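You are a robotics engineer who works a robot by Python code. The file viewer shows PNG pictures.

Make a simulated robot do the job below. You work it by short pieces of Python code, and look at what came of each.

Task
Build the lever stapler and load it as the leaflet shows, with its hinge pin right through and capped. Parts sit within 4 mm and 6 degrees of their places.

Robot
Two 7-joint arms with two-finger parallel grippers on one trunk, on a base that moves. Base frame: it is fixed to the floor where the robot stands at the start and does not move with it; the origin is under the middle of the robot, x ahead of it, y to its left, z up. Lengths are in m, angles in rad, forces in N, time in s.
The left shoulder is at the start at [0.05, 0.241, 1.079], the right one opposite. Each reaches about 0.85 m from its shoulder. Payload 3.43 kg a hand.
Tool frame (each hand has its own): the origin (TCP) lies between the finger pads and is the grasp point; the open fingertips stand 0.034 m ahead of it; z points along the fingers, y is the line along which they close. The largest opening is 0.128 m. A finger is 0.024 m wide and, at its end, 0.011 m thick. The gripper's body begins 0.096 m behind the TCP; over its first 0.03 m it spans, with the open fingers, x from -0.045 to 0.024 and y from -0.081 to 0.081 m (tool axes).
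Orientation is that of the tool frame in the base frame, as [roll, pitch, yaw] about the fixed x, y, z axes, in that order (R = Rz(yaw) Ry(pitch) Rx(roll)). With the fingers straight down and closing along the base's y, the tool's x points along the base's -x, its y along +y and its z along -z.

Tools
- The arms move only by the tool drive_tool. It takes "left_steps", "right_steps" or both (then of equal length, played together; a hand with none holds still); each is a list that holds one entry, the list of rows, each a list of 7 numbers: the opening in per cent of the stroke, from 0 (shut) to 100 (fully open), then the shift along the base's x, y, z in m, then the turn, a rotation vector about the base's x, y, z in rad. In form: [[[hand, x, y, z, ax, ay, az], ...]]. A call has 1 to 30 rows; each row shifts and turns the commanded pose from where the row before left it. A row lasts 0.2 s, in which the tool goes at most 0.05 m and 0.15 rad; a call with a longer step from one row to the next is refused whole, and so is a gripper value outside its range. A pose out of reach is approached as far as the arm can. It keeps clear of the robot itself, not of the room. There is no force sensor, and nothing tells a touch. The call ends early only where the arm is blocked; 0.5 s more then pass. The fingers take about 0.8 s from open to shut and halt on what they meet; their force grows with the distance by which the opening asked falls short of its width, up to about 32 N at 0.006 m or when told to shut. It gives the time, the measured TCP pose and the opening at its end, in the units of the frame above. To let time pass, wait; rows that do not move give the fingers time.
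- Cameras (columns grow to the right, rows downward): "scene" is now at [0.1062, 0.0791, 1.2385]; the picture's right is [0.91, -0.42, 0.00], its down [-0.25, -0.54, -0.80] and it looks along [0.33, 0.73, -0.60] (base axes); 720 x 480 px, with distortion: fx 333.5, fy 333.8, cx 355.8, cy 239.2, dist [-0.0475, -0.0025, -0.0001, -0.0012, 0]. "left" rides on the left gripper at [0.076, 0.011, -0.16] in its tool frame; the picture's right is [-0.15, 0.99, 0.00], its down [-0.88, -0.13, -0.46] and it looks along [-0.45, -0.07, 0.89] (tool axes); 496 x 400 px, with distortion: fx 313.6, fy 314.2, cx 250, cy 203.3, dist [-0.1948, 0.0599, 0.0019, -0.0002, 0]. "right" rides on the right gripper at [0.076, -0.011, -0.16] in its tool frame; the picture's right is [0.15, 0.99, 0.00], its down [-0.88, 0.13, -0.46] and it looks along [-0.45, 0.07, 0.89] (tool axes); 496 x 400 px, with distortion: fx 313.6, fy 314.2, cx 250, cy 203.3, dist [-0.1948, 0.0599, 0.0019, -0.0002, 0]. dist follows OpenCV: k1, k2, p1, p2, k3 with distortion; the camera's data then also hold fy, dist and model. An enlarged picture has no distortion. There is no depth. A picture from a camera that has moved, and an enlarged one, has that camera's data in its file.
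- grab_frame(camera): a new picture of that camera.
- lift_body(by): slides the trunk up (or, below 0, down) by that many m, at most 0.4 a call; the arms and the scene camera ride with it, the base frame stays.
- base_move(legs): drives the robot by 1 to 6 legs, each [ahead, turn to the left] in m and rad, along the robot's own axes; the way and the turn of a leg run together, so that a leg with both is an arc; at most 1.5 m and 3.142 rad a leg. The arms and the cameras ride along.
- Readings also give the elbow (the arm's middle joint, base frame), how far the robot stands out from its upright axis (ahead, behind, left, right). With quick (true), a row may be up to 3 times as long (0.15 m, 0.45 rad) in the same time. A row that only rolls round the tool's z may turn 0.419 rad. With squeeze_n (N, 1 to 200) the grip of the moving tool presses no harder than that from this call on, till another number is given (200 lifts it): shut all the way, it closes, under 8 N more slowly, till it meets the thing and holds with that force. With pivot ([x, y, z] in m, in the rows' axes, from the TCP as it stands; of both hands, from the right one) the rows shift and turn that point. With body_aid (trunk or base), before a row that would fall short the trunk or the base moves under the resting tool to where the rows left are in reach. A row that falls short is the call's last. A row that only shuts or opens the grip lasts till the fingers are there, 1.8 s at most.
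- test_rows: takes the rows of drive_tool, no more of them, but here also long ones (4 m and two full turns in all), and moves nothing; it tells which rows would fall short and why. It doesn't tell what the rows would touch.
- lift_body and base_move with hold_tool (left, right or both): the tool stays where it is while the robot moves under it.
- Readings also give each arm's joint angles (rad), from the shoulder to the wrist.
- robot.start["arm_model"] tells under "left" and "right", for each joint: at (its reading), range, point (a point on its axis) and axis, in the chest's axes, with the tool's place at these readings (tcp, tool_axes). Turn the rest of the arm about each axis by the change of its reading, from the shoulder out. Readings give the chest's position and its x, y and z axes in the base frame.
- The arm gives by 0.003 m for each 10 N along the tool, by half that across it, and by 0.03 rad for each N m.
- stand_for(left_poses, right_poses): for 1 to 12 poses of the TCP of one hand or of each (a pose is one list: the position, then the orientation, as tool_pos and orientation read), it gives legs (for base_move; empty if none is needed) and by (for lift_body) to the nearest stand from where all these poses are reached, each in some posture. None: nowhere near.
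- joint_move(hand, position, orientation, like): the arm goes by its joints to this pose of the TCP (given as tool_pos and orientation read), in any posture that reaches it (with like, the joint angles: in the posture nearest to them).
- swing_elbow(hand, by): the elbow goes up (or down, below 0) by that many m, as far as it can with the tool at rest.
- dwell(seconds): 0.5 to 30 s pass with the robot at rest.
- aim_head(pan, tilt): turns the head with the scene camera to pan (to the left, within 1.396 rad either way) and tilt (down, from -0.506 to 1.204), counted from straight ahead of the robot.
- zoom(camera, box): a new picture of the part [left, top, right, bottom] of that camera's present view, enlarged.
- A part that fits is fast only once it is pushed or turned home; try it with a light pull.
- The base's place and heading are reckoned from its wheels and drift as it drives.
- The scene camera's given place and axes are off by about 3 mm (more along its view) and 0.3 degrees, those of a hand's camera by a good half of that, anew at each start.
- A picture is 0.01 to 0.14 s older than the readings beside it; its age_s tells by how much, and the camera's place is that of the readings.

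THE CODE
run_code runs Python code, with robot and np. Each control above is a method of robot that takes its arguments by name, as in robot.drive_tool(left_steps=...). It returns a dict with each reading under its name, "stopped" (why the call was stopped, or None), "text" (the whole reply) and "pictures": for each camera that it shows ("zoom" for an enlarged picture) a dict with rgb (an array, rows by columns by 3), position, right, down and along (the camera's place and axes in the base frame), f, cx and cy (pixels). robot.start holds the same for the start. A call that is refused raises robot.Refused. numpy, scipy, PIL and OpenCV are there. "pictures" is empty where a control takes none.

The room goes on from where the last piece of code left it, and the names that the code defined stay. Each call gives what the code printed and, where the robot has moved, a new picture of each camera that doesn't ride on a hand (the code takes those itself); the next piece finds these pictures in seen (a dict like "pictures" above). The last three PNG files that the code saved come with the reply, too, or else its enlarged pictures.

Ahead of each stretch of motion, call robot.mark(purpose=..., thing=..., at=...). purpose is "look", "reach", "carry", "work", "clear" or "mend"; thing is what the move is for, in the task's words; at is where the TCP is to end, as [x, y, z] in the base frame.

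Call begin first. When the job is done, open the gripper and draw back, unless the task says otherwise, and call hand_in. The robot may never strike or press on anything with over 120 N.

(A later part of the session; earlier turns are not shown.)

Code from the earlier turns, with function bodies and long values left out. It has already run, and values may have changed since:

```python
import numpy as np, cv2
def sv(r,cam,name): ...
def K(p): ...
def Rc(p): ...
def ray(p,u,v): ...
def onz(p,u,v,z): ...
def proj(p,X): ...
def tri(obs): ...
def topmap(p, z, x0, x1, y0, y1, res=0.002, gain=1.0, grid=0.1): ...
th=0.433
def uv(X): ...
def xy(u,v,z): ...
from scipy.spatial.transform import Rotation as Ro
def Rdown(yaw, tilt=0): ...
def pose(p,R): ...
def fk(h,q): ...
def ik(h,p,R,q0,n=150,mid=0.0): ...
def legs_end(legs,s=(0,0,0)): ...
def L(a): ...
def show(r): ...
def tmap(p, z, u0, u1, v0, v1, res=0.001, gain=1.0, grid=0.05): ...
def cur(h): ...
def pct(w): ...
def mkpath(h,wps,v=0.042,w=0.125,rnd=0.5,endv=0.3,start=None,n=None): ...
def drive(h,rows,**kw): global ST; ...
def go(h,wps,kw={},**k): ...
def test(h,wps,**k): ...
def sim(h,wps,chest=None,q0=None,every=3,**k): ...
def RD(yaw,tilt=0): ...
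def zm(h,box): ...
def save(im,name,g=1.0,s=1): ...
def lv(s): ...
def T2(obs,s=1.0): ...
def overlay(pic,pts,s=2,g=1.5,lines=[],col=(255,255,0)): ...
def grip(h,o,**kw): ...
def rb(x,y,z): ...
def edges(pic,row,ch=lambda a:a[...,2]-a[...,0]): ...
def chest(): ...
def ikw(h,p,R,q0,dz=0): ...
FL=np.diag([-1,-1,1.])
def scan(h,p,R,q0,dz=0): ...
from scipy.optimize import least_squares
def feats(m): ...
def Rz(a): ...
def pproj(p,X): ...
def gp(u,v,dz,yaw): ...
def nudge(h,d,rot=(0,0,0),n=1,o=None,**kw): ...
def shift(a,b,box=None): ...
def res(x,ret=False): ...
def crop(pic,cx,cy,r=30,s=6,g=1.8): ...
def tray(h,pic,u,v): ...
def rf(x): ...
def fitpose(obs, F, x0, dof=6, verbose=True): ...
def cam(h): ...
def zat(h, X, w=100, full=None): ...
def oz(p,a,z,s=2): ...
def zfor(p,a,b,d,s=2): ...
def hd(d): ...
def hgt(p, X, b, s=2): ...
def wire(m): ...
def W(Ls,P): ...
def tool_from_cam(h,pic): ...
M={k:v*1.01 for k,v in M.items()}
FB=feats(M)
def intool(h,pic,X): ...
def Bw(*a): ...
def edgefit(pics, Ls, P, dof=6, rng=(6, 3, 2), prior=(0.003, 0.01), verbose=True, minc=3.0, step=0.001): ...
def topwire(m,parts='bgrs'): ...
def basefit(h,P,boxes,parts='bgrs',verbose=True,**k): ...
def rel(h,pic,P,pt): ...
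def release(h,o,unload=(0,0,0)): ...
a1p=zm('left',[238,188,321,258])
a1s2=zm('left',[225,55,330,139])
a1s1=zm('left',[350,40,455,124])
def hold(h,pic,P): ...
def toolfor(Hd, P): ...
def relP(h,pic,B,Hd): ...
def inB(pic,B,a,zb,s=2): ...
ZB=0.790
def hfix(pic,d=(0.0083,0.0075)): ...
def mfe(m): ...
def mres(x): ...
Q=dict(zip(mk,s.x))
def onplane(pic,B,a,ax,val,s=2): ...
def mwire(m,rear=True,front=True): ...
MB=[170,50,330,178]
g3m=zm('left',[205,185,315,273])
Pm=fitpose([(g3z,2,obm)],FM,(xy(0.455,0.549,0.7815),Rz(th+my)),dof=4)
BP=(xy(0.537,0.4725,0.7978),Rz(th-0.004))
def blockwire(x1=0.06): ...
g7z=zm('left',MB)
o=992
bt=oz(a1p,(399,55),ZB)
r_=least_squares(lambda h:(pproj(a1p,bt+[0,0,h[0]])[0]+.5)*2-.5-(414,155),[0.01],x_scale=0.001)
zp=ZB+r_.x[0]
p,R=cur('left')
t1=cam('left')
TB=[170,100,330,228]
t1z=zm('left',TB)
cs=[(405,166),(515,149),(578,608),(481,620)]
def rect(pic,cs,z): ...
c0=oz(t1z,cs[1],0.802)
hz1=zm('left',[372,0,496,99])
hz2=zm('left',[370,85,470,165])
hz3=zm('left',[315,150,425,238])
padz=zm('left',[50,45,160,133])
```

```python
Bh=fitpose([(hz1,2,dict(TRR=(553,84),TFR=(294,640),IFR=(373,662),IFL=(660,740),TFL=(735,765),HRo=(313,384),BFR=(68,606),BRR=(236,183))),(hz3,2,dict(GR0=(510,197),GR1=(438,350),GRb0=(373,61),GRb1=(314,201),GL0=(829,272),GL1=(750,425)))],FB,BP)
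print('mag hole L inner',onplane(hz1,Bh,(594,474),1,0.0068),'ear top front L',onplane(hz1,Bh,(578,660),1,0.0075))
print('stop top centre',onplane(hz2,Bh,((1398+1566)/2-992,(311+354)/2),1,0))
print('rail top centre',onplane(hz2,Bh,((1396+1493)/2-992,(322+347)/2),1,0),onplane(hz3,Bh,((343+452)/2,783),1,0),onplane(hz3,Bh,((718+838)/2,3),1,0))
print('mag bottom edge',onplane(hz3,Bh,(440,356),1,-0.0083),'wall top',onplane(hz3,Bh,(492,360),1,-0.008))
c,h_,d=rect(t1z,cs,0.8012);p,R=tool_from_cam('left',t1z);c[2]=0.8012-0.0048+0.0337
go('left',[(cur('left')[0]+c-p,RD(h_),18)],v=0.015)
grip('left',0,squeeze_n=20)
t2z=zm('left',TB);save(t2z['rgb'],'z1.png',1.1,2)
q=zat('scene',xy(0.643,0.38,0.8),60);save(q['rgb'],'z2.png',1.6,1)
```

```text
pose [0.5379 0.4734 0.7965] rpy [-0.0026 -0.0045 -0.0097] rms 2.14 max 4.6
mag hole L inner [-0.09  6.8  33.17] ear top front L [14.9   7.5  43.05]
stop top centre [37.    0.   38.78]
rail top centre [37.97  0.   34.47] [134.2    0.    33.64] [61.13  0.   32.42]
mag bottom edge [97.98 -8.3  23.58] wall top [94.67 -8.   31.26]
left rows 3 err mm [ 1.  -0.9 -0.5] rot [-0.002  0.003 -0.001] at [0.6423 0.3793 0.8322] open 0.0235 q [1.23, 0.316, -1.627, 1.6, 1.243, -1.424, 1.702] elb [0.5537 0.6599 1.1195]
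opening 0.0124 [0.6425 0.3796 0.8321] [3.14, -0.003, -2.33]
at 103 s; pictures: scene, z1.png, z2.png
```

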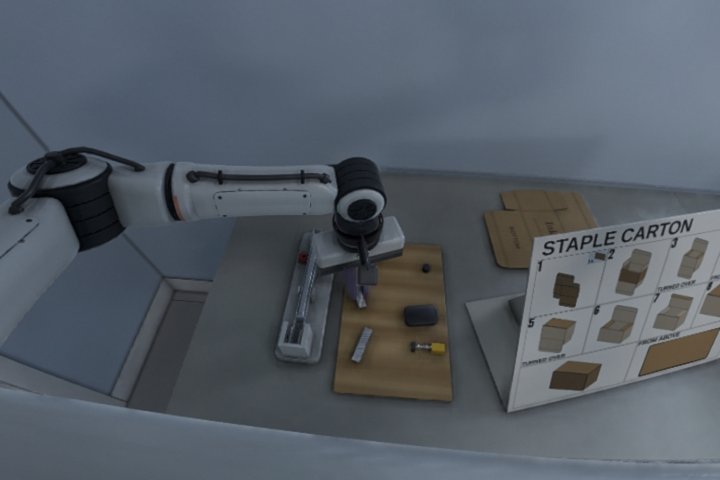

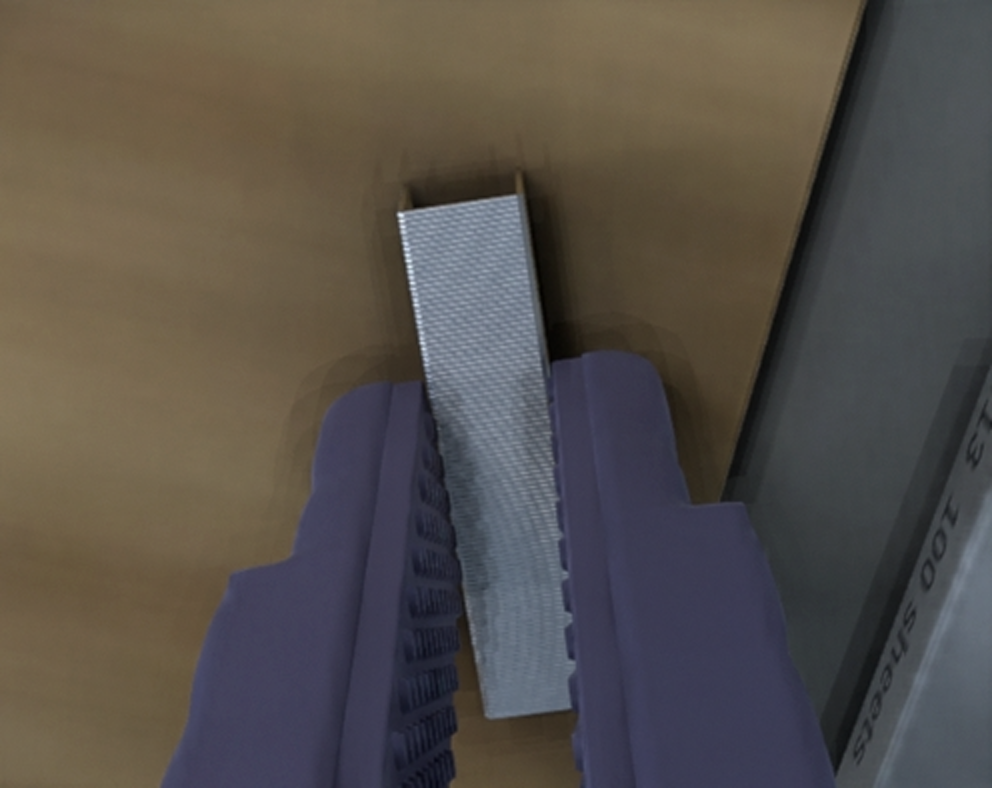

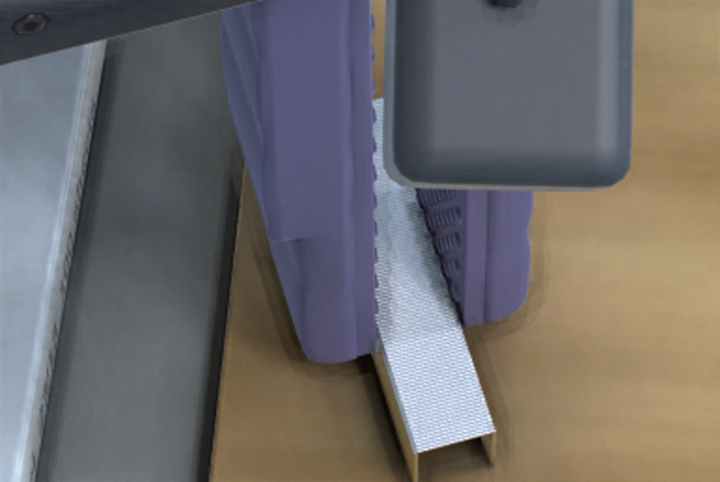

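```python
SH=0.0105
FS=dict(a=(-0.03,-0.0063,0),b=(-0.03,0.0063,0),c=(0.03,0.0063,0),d=(0.03,-0.0063,0),a0=(-0.03,-0.006,-SH),b0=(-0.03,0.006,-SH))
Ps=fitpose([(t2z,2,dict(a=(398,212),b=(523,194),d=(486,719),a0=(404,186),b0=(521,171)))],FS,(xy(0.643,0.38,0.801),Rz(th+0.38)),dof=4)
Hs=hold('left',t2z,Ps);print(np.round(Hs[0],4),Ro.from_matrix(FL@np.diag([1,-1,-1.])@Hs[1]).as_rotvec())
BP=(xy(0.5368,0.4725,0.7982),Rz(th-0.006))
T,Rt=toolfor(Hs,(Bw(0.1815,0,0.035),BP[1]));print(uv(T))
robot.mark(purpose='carry',thing='staple strip',at=L(T))
p,R=cur('left')
go('left',[(p+xy(0,0,0.04),R,None,0.02),(xy(0.66,0.42,0.895),RD(0.2)),(T+xy(-0.004,0,0.034),Rt),(T+[0,0,0.021],Rt,None,0.02)])
t3=cam('left');t3z=zm('left',TB);save(overlay(t3,[],2,1.3,W(mwire(Q),(Bw(0,0,0.0238),BP[1]))+W(topwire(M,'gr'),BP)),'z1.png');save(t3z['rgb'],'z2.png',1.3,2)
```

```text
pose [0.6435 0.3813 0.8031] rpy [0.     0.     0.3759] rms 1.49 max 3.2
[0.0004 0.0003 0.0297] [-0.00182963 -0.00172872 -0.00226297]
[0.7187 0.4711 0.8629]
left rows 8 err mm [ 0.5  0.4 -0.9] rot [-0.006 -0.003 -0.003] at [0.7192 0.4715 0.883 ] open 0.0123 q [1.353, 0.499, -1.566, 1.503, 1.388, -1.457, 1.016] elb [0.5479 0.7142 1.1569]
at 105 s; pictures: scene, z1.png, z2.png
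```

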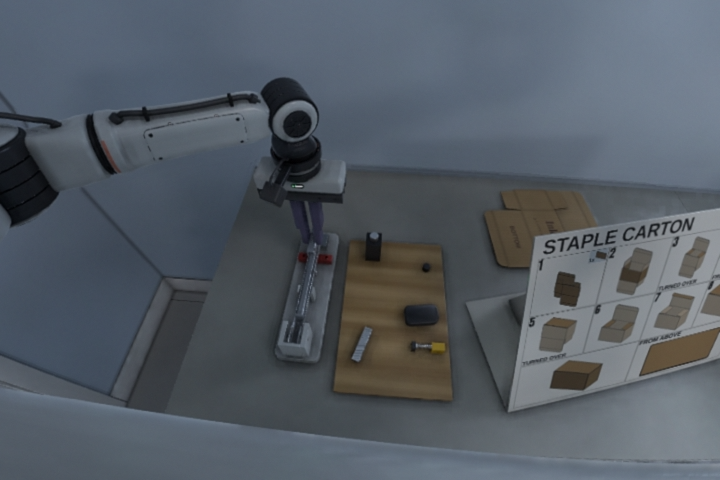

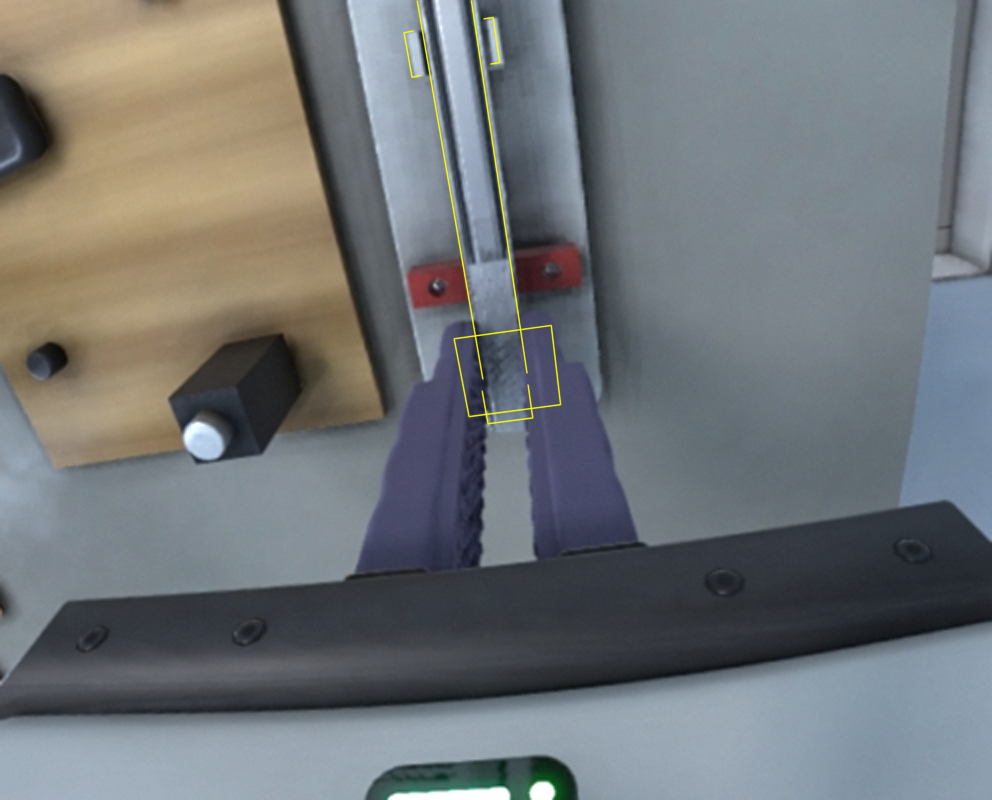

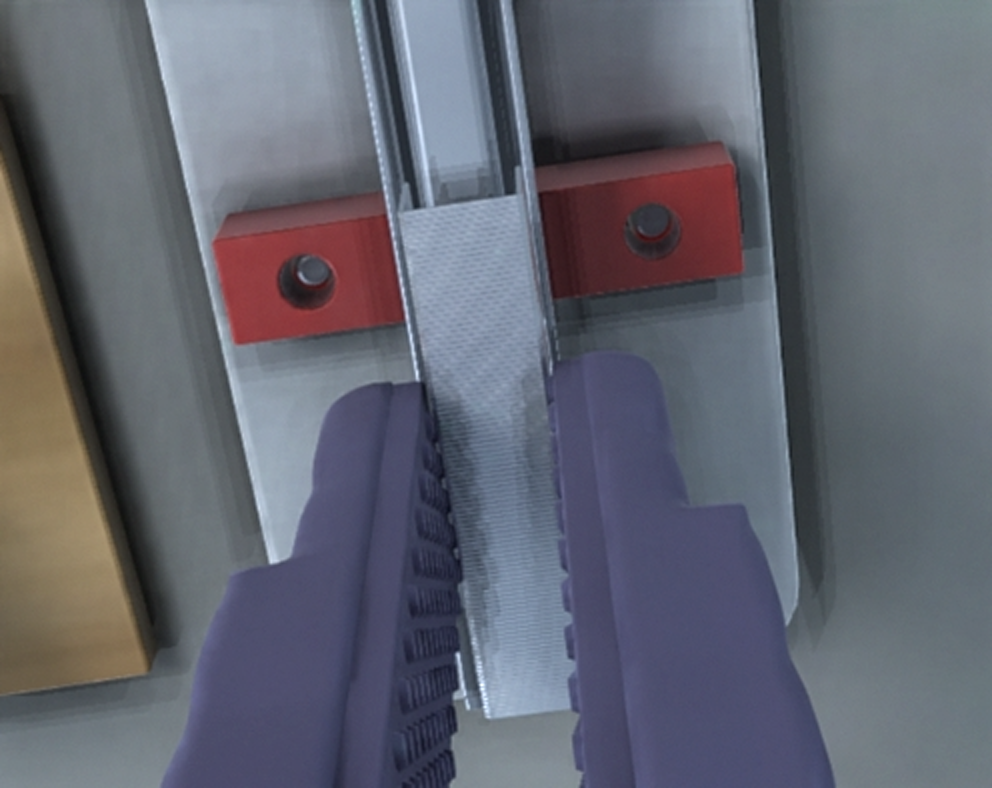

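```python
GB=[185,0,275,72];gz=zm('left',GB)
B1=fitpose([(t3z,2,dict(PR=(311,270),PL=(651,218)))],FB,BP,dof=4)
def trackbase(h,pics,P,parts='g',rng=(10,5,2)):
    return edgefit(pics,topwire(M,parts)+[[(0.06,sg*0.0378,-0.001),(0.16,sg*0.0378,-0.001)] for sg in (1,-1)]+[[(M['xp']+0.0019*np.cos(a),sg*M['yp']+0.0019*np.sin(a),M['hp']) for a in np.linspace(0,2*np.pi,13)] for sg in (1,-1)],P,dof=4,rng=rng,prior=(0.003,0.005),step=0.0005)
B1=trackbase('left',[gz,t3z],B1)
save(np.hstack([overlay(x,[],1.5,1.3,W(topwire(M,'g')+mwire(Q)[:0],B1)+W(mwire(Q),(B1[0]+[0,0,0.0238],B1[1]))) for x in (gz,t3z)]),'z1.png')
t,rv=relP('left',t3z,B1,Hs);print(np.round(t*1000,2),np.round(rv,4))
print('walls',[np.round(inB(t3z,B1,a,0.0325)*1000,2) for a in [(352,0),(513,0),(383,190),(535,170)]],'nose',np.round(inB(t3z,B1,(465,708),0.043)*1000,2))
```

```text
pose [0.5367 0.4723 0.7997] rpy [0.     0.     0.0019] rms 0.0 max 0.0
edgefit n 207 med 0.22 shift mm [ 0.6  0.6 -0.9] pose [0.5373 0.4741 0.7987] rpy [ 0.      0.     -0.0083]
[181.82   0.99  56.06] [-0.0036 -0.0044  0.0006]
walls [array([133.95,  -8.68,  32.5 ]), array([136.46,   8.67,  32.5 ]), array([154.84,  -8.88,  32.5 ]), array([155.07,   8.57,  32.5 ])] nose [217.22  -8.78  43.  ]
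at 105 s; pictures: z1.png
```

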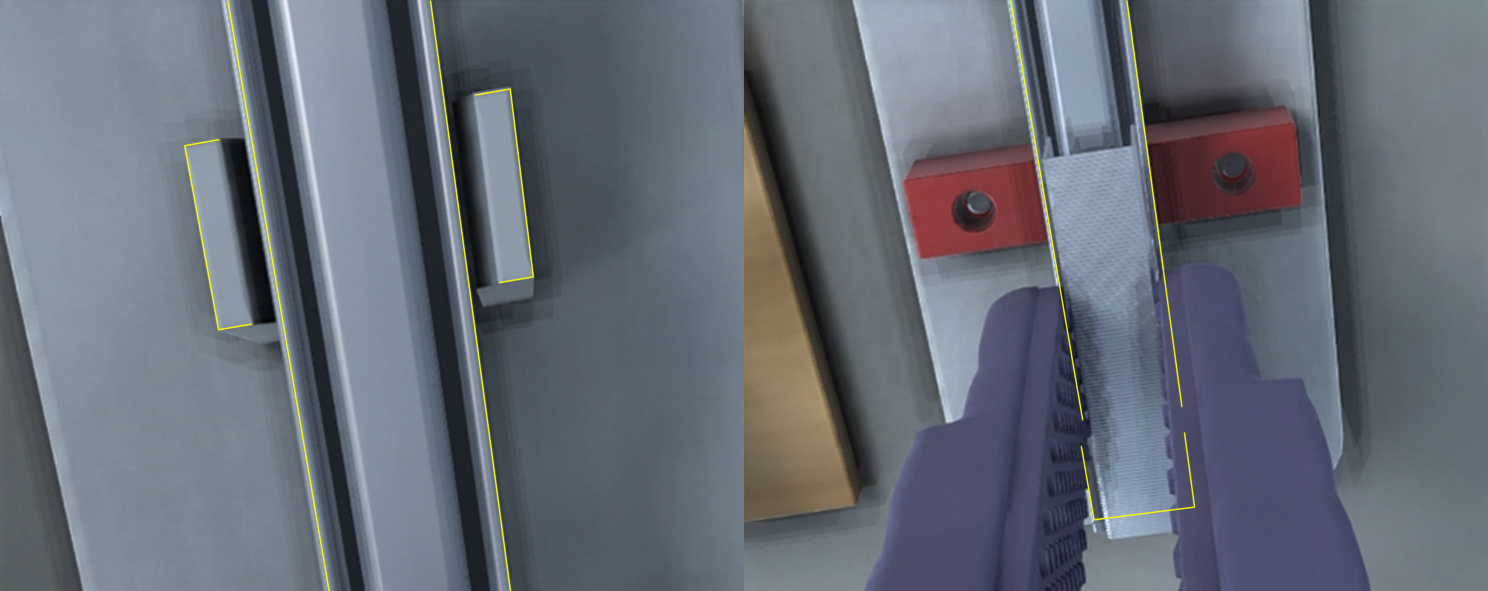

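```python
nudge('left',(0.0012,-0.0011,-0.010),n=3)
gz=zm('left',GB);t4z=zm('left',TB);B2=trackbase('left',[gz,t4z],B1,rng=(16,8,3,2))
t,rv=relP('left',t4z,B2,Hs);print(np.round(t*1000,2),np.round(rv,4))
nz=zm('left',[215,160,298,226])
save(np.hstack([overlay(t4z,[B2[1]@np.array(FB[k])+B2[0] for k in ('PL','PR')],2,1.3),overlay(nz,[],2,1.3)]),'z1.png')
```

```text
left moved mm [ 0.4 -1.8 -9.9] rot [0. 0. 0.] at [0.7196 0.4697 0.8731] open 0.0123
edgefit n 189 med 0.24 shift mm [-0.1 -0.2  0.7] pose [0.5372 0.4739 0.7994] rpy [ 0.      0.     -0.0084]
[ 1.8333e+02 -1.4000e-01  4.4380e+01] [-0.0044 -0.0028  0.0003]
at 106 s; pictures: scene, z1.png
```

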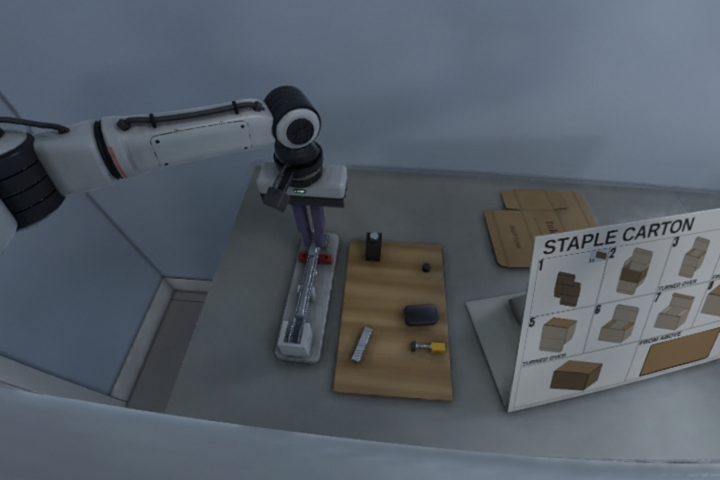

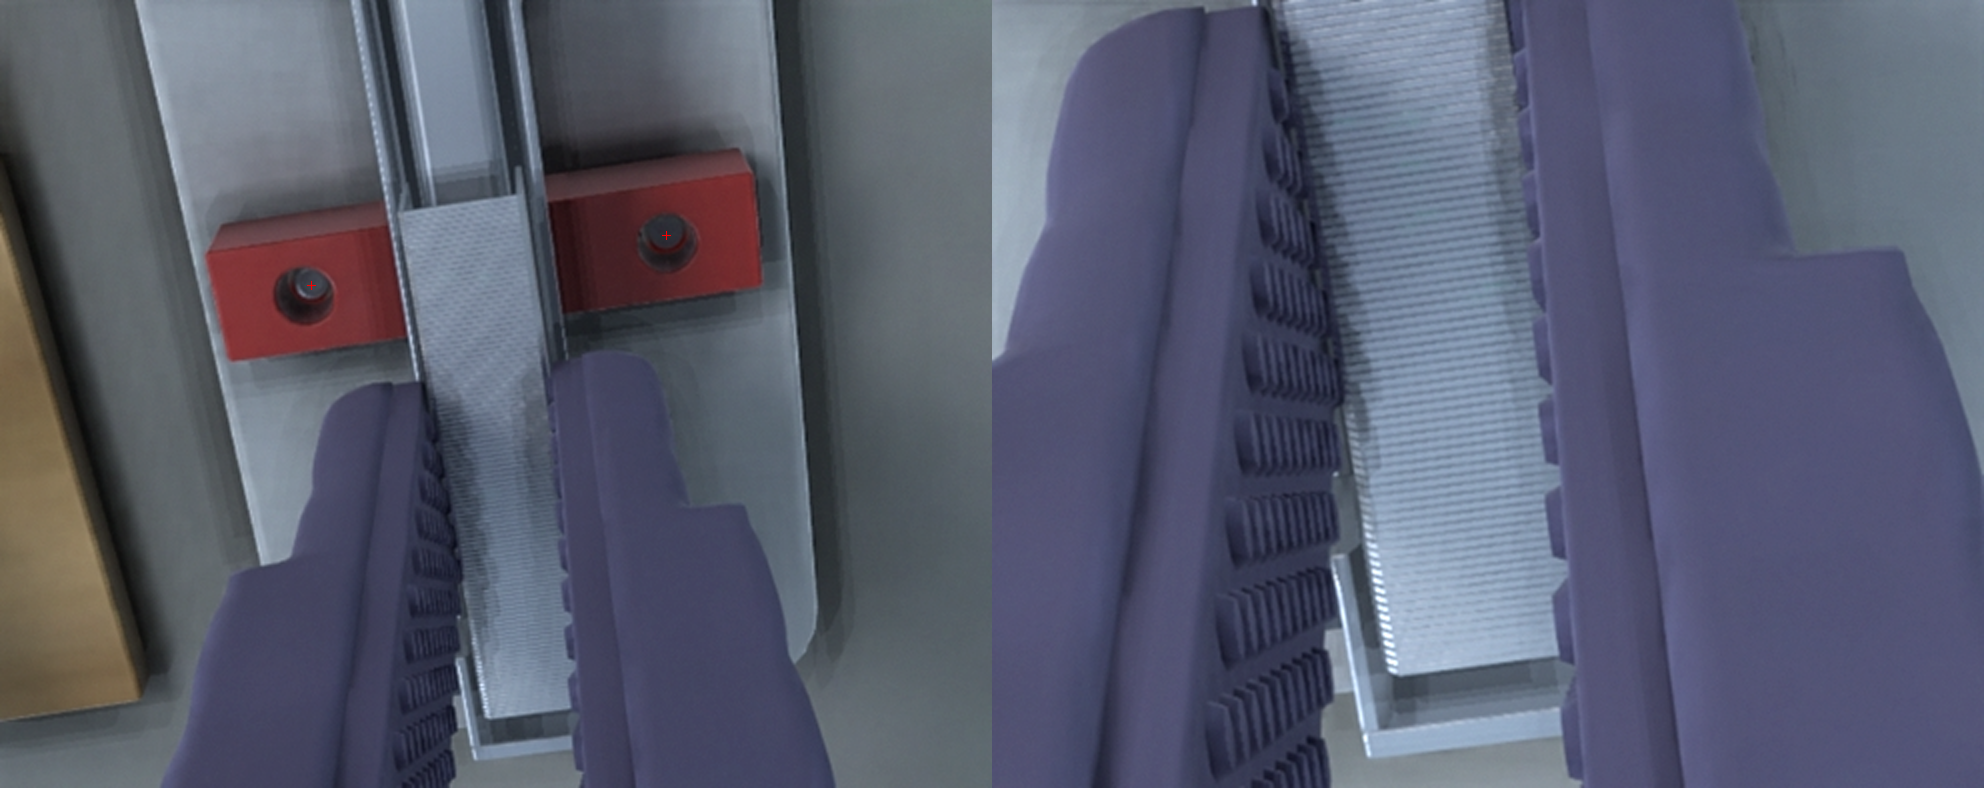

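```python
np.set_printoptions(suppress=True,linewidth=160)
o=992
for zb in (0.041,0.043,0.045): print(zb,[np.round(inB(nz,B2,a,zb)*1000,2) for a in [(1368-o,758),(1378-o,731),(1334-o,556)]])
print('strip front',np.round(inB(nz,B2,(1390-o,675),t[2])*1000,2))
q=zat('scene',Bw(0.19,0,0.04),50);save(q['rgb'],'z1.png',1.8,1.3)
```

```text
0.041 [array([220.68,  -8.87,  41.  ]), array([218.9 ,  -7.99,  41.  ]), array([206.77,  -8.79,  41.  ])]
0.043 [array([219.51,  -8.66,  43.  ]), array([217.74,  -7.8 ,  43.  ]), array([205.74,  -8.59,  43.  ])]
0.045 [array([218.33,  -8.46,  45.  ]), array([216.59,  -7.6 ,  45.  ]), array([204.71,  -8.38,  45.  ])]
strip front [213.29  -6.4   44.38]
at 106 s; pictures: z1.png
```

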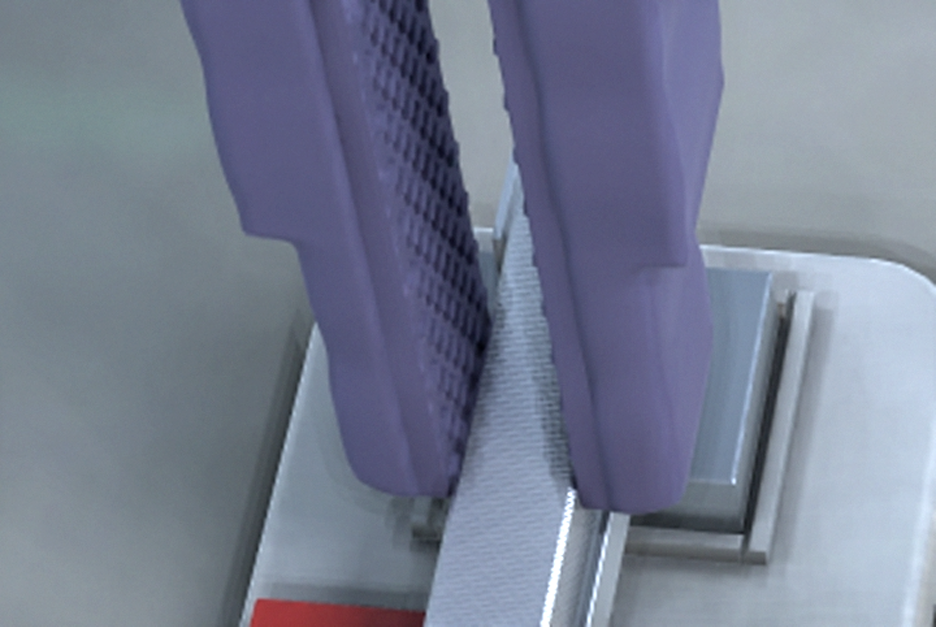

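```python
q=zat('scene',Bw(0.0,0,0.035),55);save(q['rgb'],'z2.png',1.8,1.3)
save(np.hstack([crop(t3z,235,350,40,5,1.5),crop(t4z,235,360,40,5,1.5)]),'z1.png')
```

```text
at 106 s; pictures: z2.png, z1.png
```

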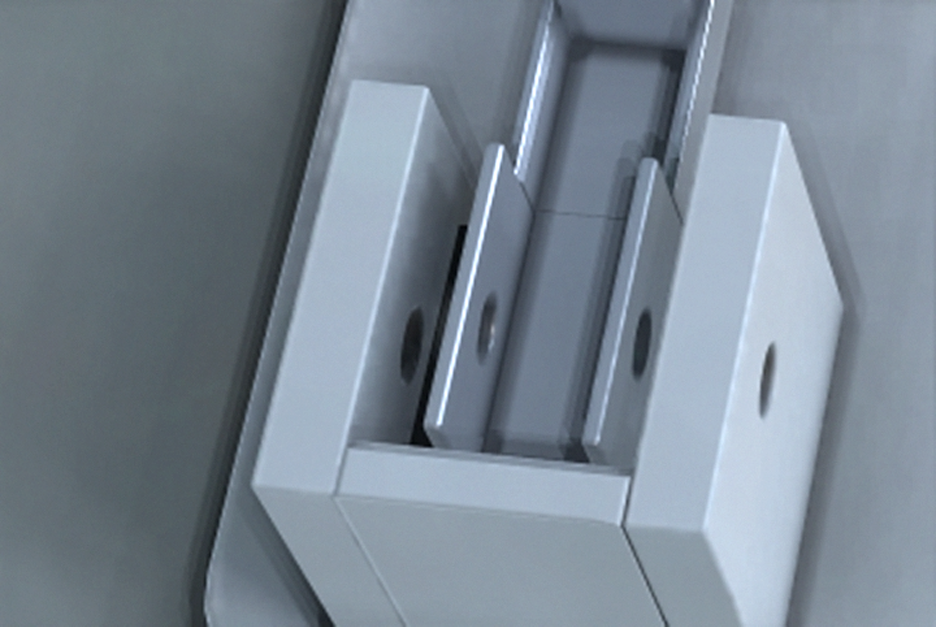

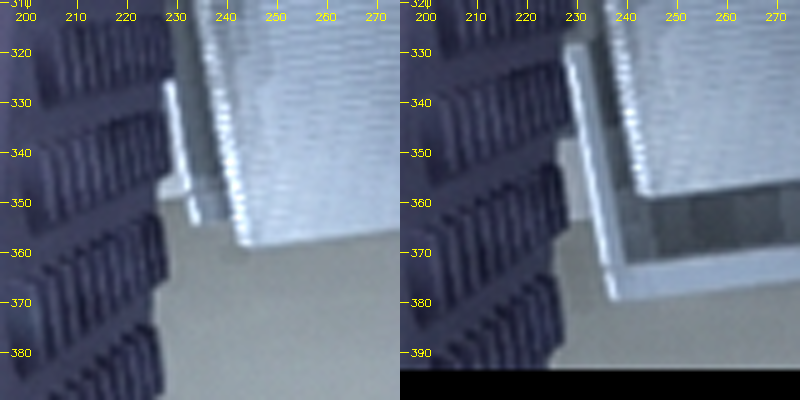

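```python
nudge('left',(0.0030,0.0,-0.002),n=2)
gz=zm('left',GB);t5z=zm('left',TB);B3=trackbase('left',[gz,t5z],B2,rng=(24,12,3,2))
t,rv=relP('left',t5z,B3,Hs);print(np.round(t*1000,2),np.round(rv,4))
nz=zm('left',[215,160,298,226])
save(np.hstack([overlay(t5z,[B3[1]@np.array(FB[k])+B3[0] for k in ('PL','PR')],2,1.3),overlay(nz,[],2,1.3)]),'z1.png')
def hinge():
    return zat('scene',Bw(0.0,0,0.035),55)
hq=hinge();save(hq['rgb'],'z2.png',1.8,1)
```

```text
left moved mm [ 2.7  0.8 -1. ] rot [0. 0. 0.] at [0.7223 0.4705 0.8721] open 0.0123
edgefit n 172 med 0.04 shift mm [-0.5 -0.9  0.3] pose [0.5367 0.473  0.7997] rpy [ 0.      0.     -0.0082]
[185.8    0.3   43.23] [-0.0059 -0.0032  0.0006]
at 107 s; pictures: scene, z1.png, z2.png
```

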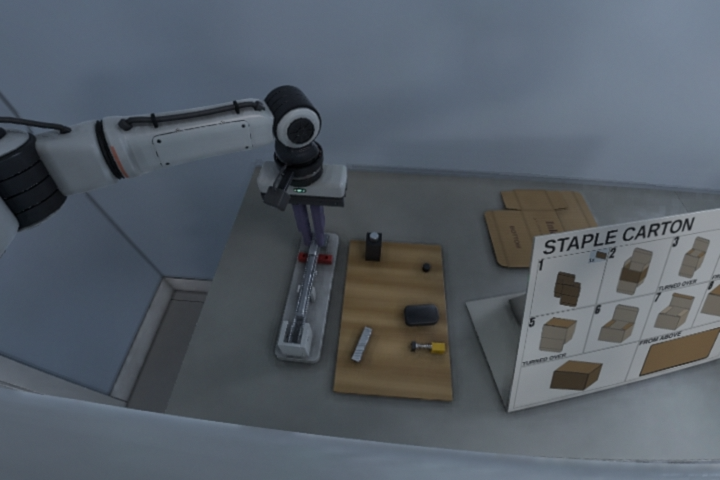

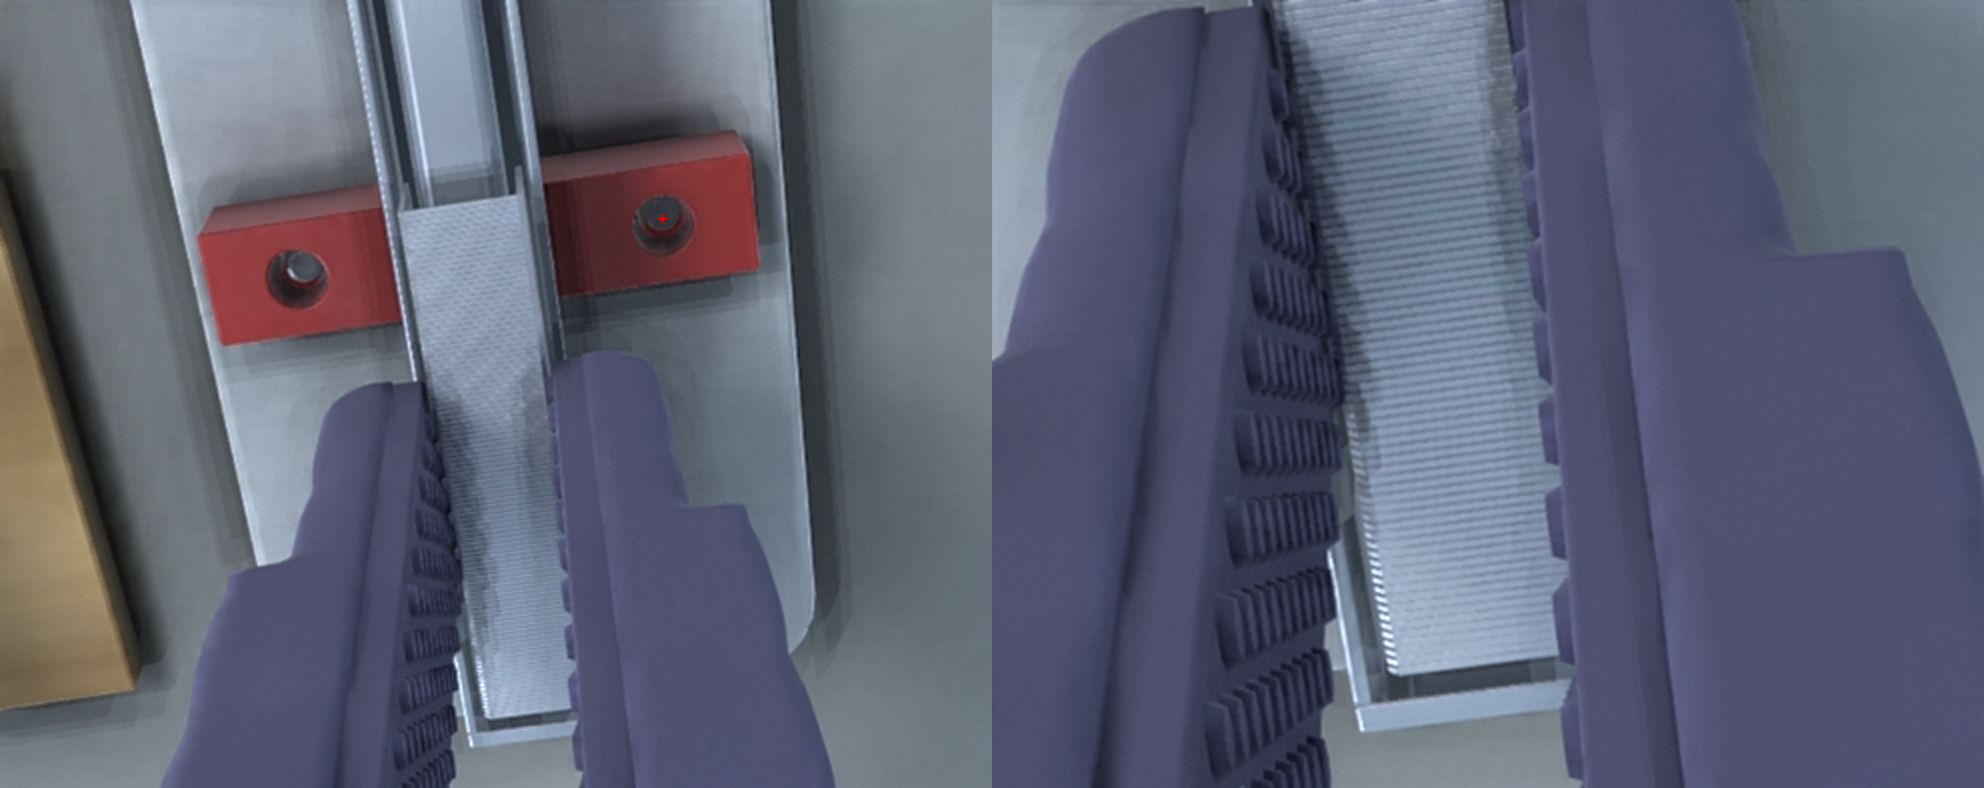

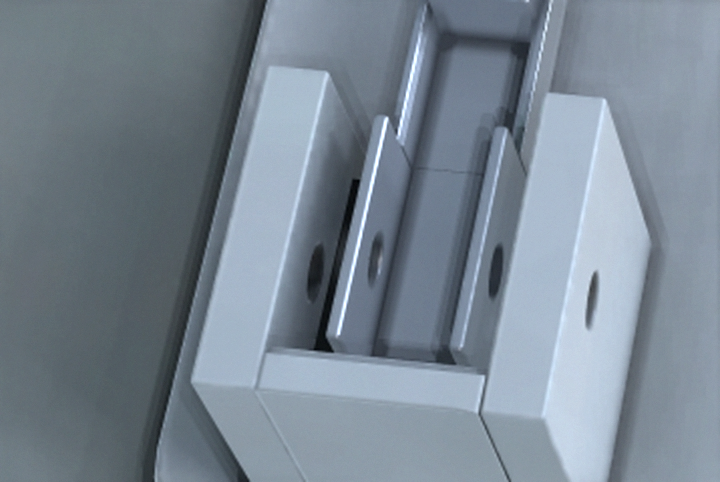

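```python
nudge('left',(0.0008,-0.0003,-0.0048),n=3)
gz=zm('left',GB);t6z=zm('left',TB);B4=trackbase('left',[gz,t6z],B3,rng=(16,8,3,2))
t,rv=relP('left',t6z,B4,Hs);print(np.round(t*1000,2),np.round(rv,4))
nz=zm('left',[215,160,298,226])
save(np.hstack([overlay(t6z,[B4[1]@np.array(FB[k])+B4[0] for k in ('PL','PR')],1.5,1.3),overlay(nz,[],1.5,1.3)]),'z1.png')
hq=hinge();q=zat('scene',Bw(0.17,0,0.035),50);save(np.hstack([hq['rgb'],q['rgb']]),'z2.png',1.8,1)
```

```text
left moved mm [ 2.6 -0.9 -4. ] rot [0.001 0.003 0.003] at [0.7248 0.4696 0.8681] open 0.0123
edgefit n 153 med 0.23 shift mm [ 1.4 -0.5 -1.1] pose [0.5382 0.4723 0.7986] rpy [ 0.      0.     -0.0065]
[187.51  -0.06  38.67] [-0.0032 -0.0028  0.0008]
at 108 s; pictures: scene, z1.png, z2.png
```

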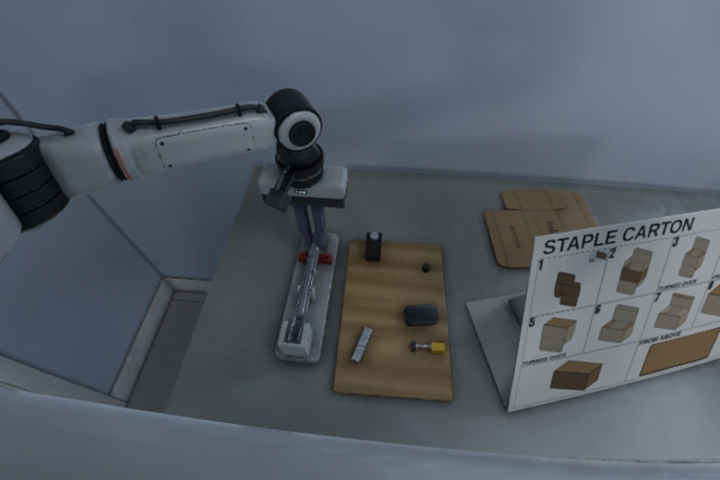

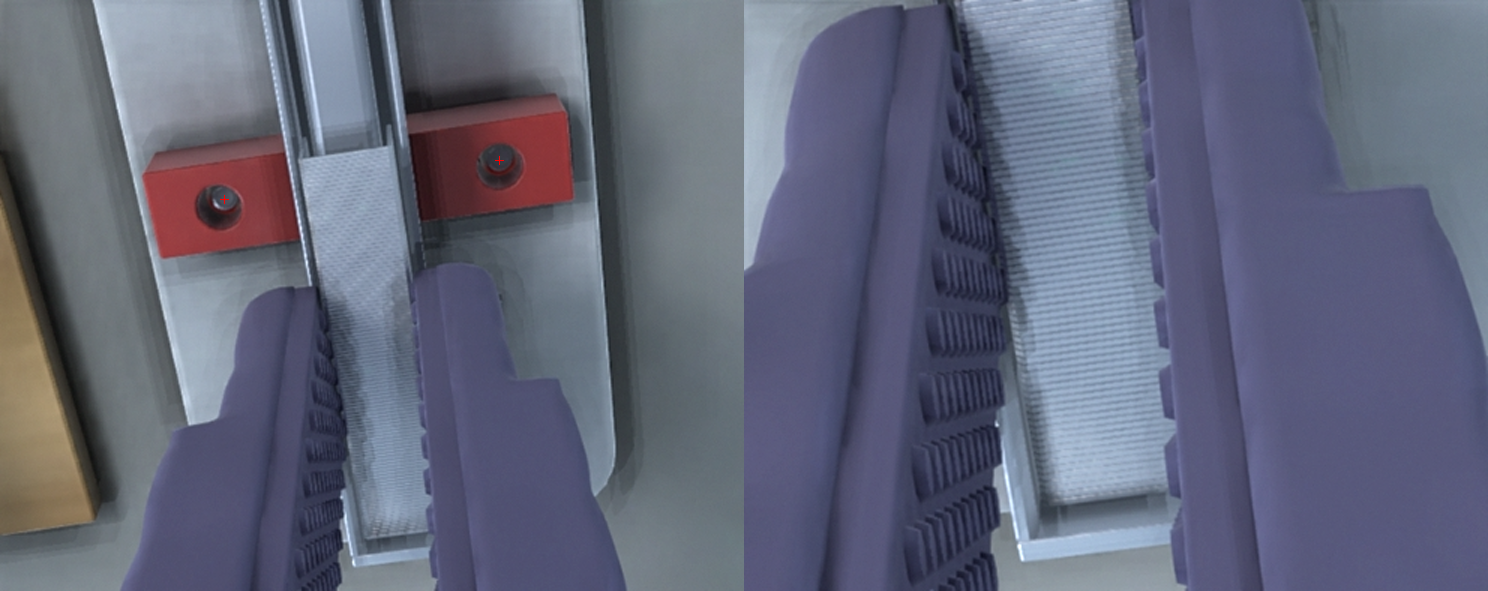

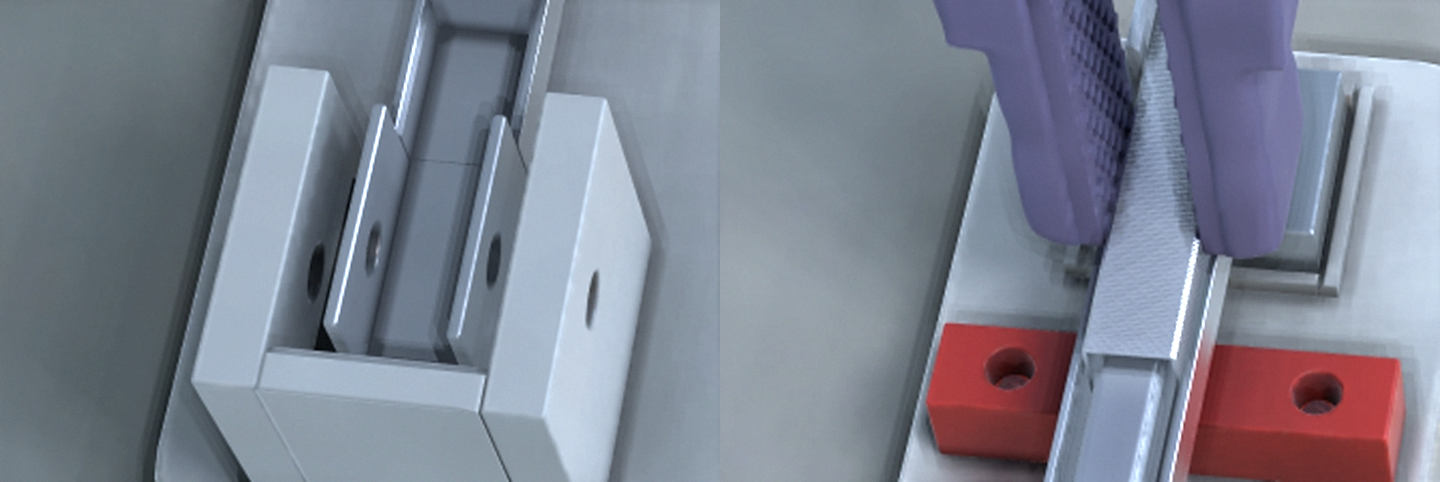

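```python
robot.mark(purpose='clear',thing='staple strip',at=L(cur('left')[0]))
release('left',19)
gz=zm('left',GB);t7z=zm('left',TB);B5=trackbase('left',[gz,t7z],B4,rng=(10,5,3,2))
nz=zm('left',[215,160,298,226])
save(np.hstack([overlay(t7z,[B5[1]@np.array(FB[k])+B5[0] for k in ('PL','PR')],2,1.3),overlay(nz,[],2,1.3)]),'z1.png')
hq=hinge();q=zat('scene',Bw(0.17,0,0.035),50);save(np.hstack([hq['rgb'],q['rgb']]),'z2.png',1.8,1)
```

```text
released 0.0244 [0.7248 0.4694 0.8681]
edgefit n 157 med 0.24 shift mm [-0.   0.1 -0.1] pose [0.5381 0.4724 0.7985] rpy [ 0.      0.     -0.0069]
at 109 s; pictures: scene, z1.png, z2.png
```

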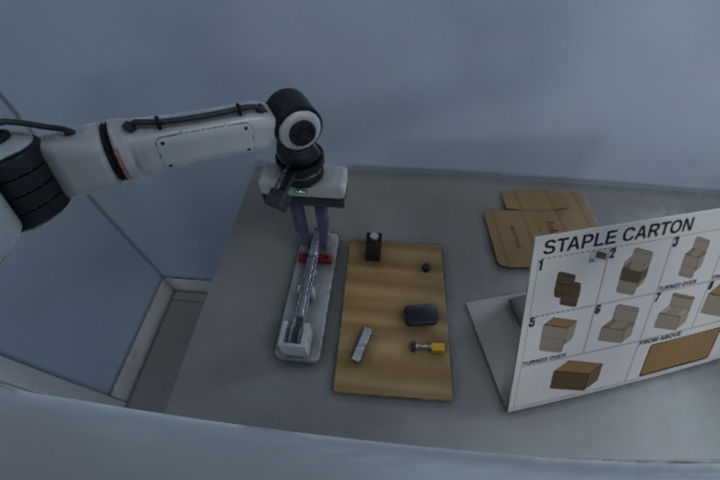

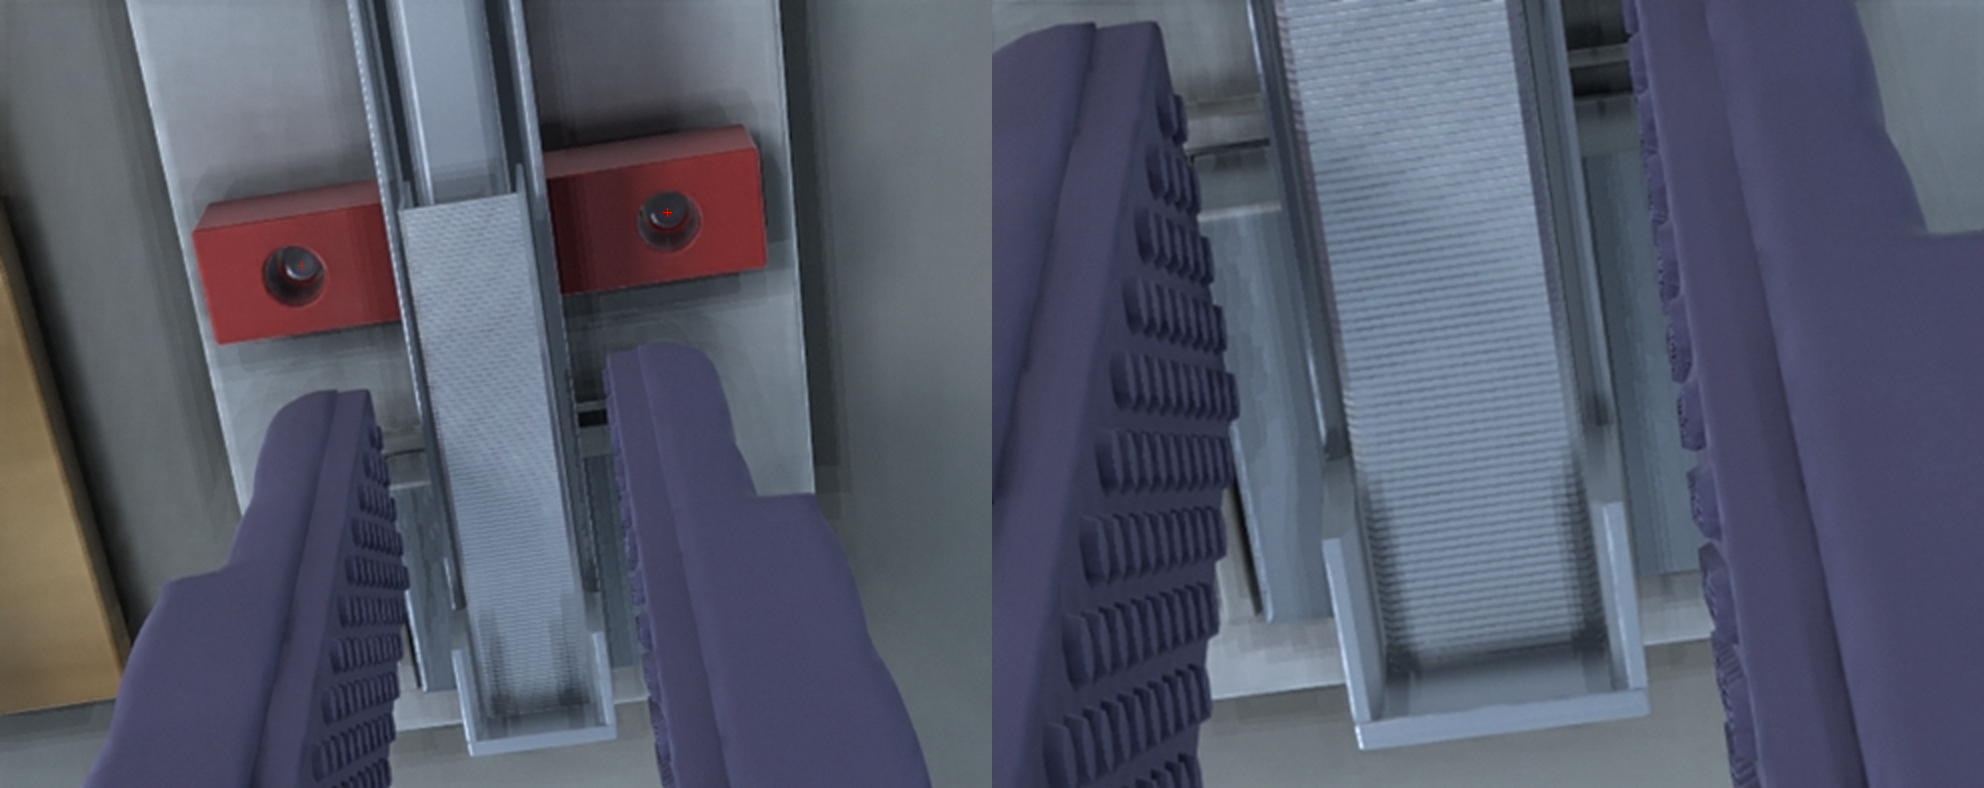

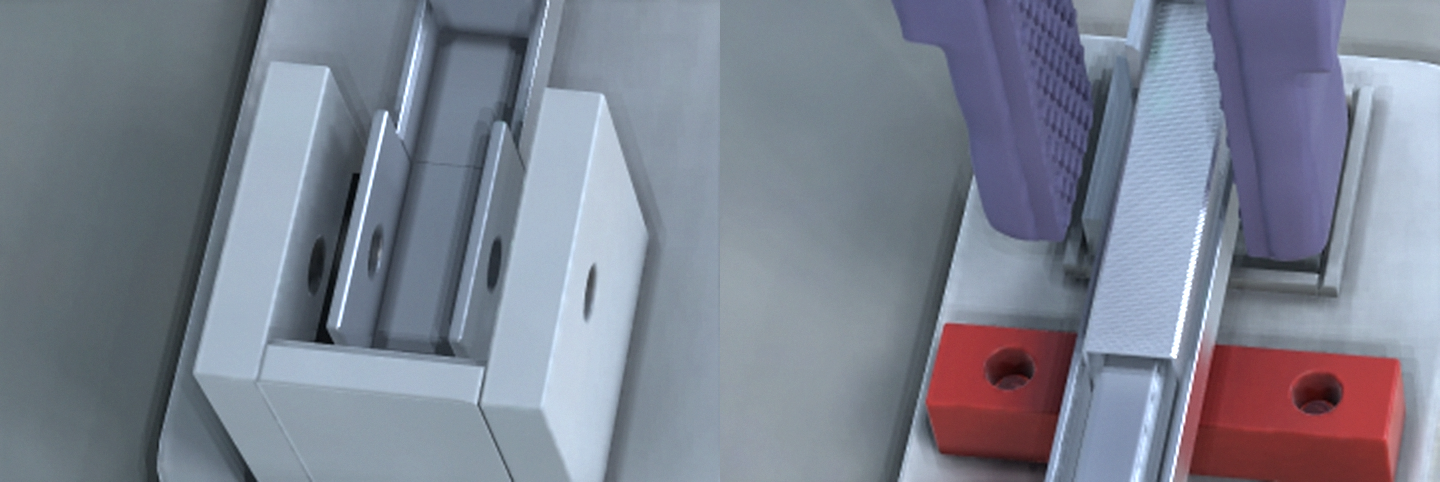

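```python
SH=0.013;FS.update(a0=(-0.03,-0.006,-SH),b0=(-0.03,0.006,-SH))
print('strip rear',[np.round(inB(t7z,B5,a,0.0388)*1000,2) for a in [(400,210),(521,193)]],'front',[np.round(inB(nz,B5,a,0.0388)*1000,2) for a in [(1402-992,655),(1595-992,630)]])
print('nose',[np.round(inB(nz,B5,a,0.043)*1000,2) for a in [(1361-992,749),(1648-992,713),(1370-992,722)]])
robot.mark(purpose='reach',thing='staple strip',at=L(xy(0.5457,0.3654,0.832)))
p,R=cur('left')
go('left',[(p+[0,0,0.025],R,19,0.02),(xy(0.62,0.40,0.90),RD(-0.18),19),(xy(0.5457,0.3654,0.862),RD(-0.3035),19)])
u1=cam('left');u1z=zm('left',TB);save(u1z['rgb'],'z1.png',1.1,2)
uh=zm('left',[340,120,480,232]);us=zm('left',[300,200,440,290])
```

```text
strip rear [array([157.35,  -6.52,  38.8 ]), array([157.4 ,   5.92,  38.8 ])] front [array([216.24,  -5.64,  38.8 ]), array([216.19,   5.73,  38.8 ])]
nose [array([219.75,  -8.54,  43.  ]), array([219.73,   8.19,  43.  ]), array([218.03,  -7.75,  43.  ])]
left rows 8 err mm [ 0.8  1.7 -0.4] rot [0.004 0.002 0.005] at [0.5465 0.3671 0.8616] open 0.0244 q [1.272, 0.326, -1.688, 1.958, 1.229, -1.491, 1.37] elb [0.5592 0.666  1.1297]
at 111 s; pictures: scene, z1.png
```

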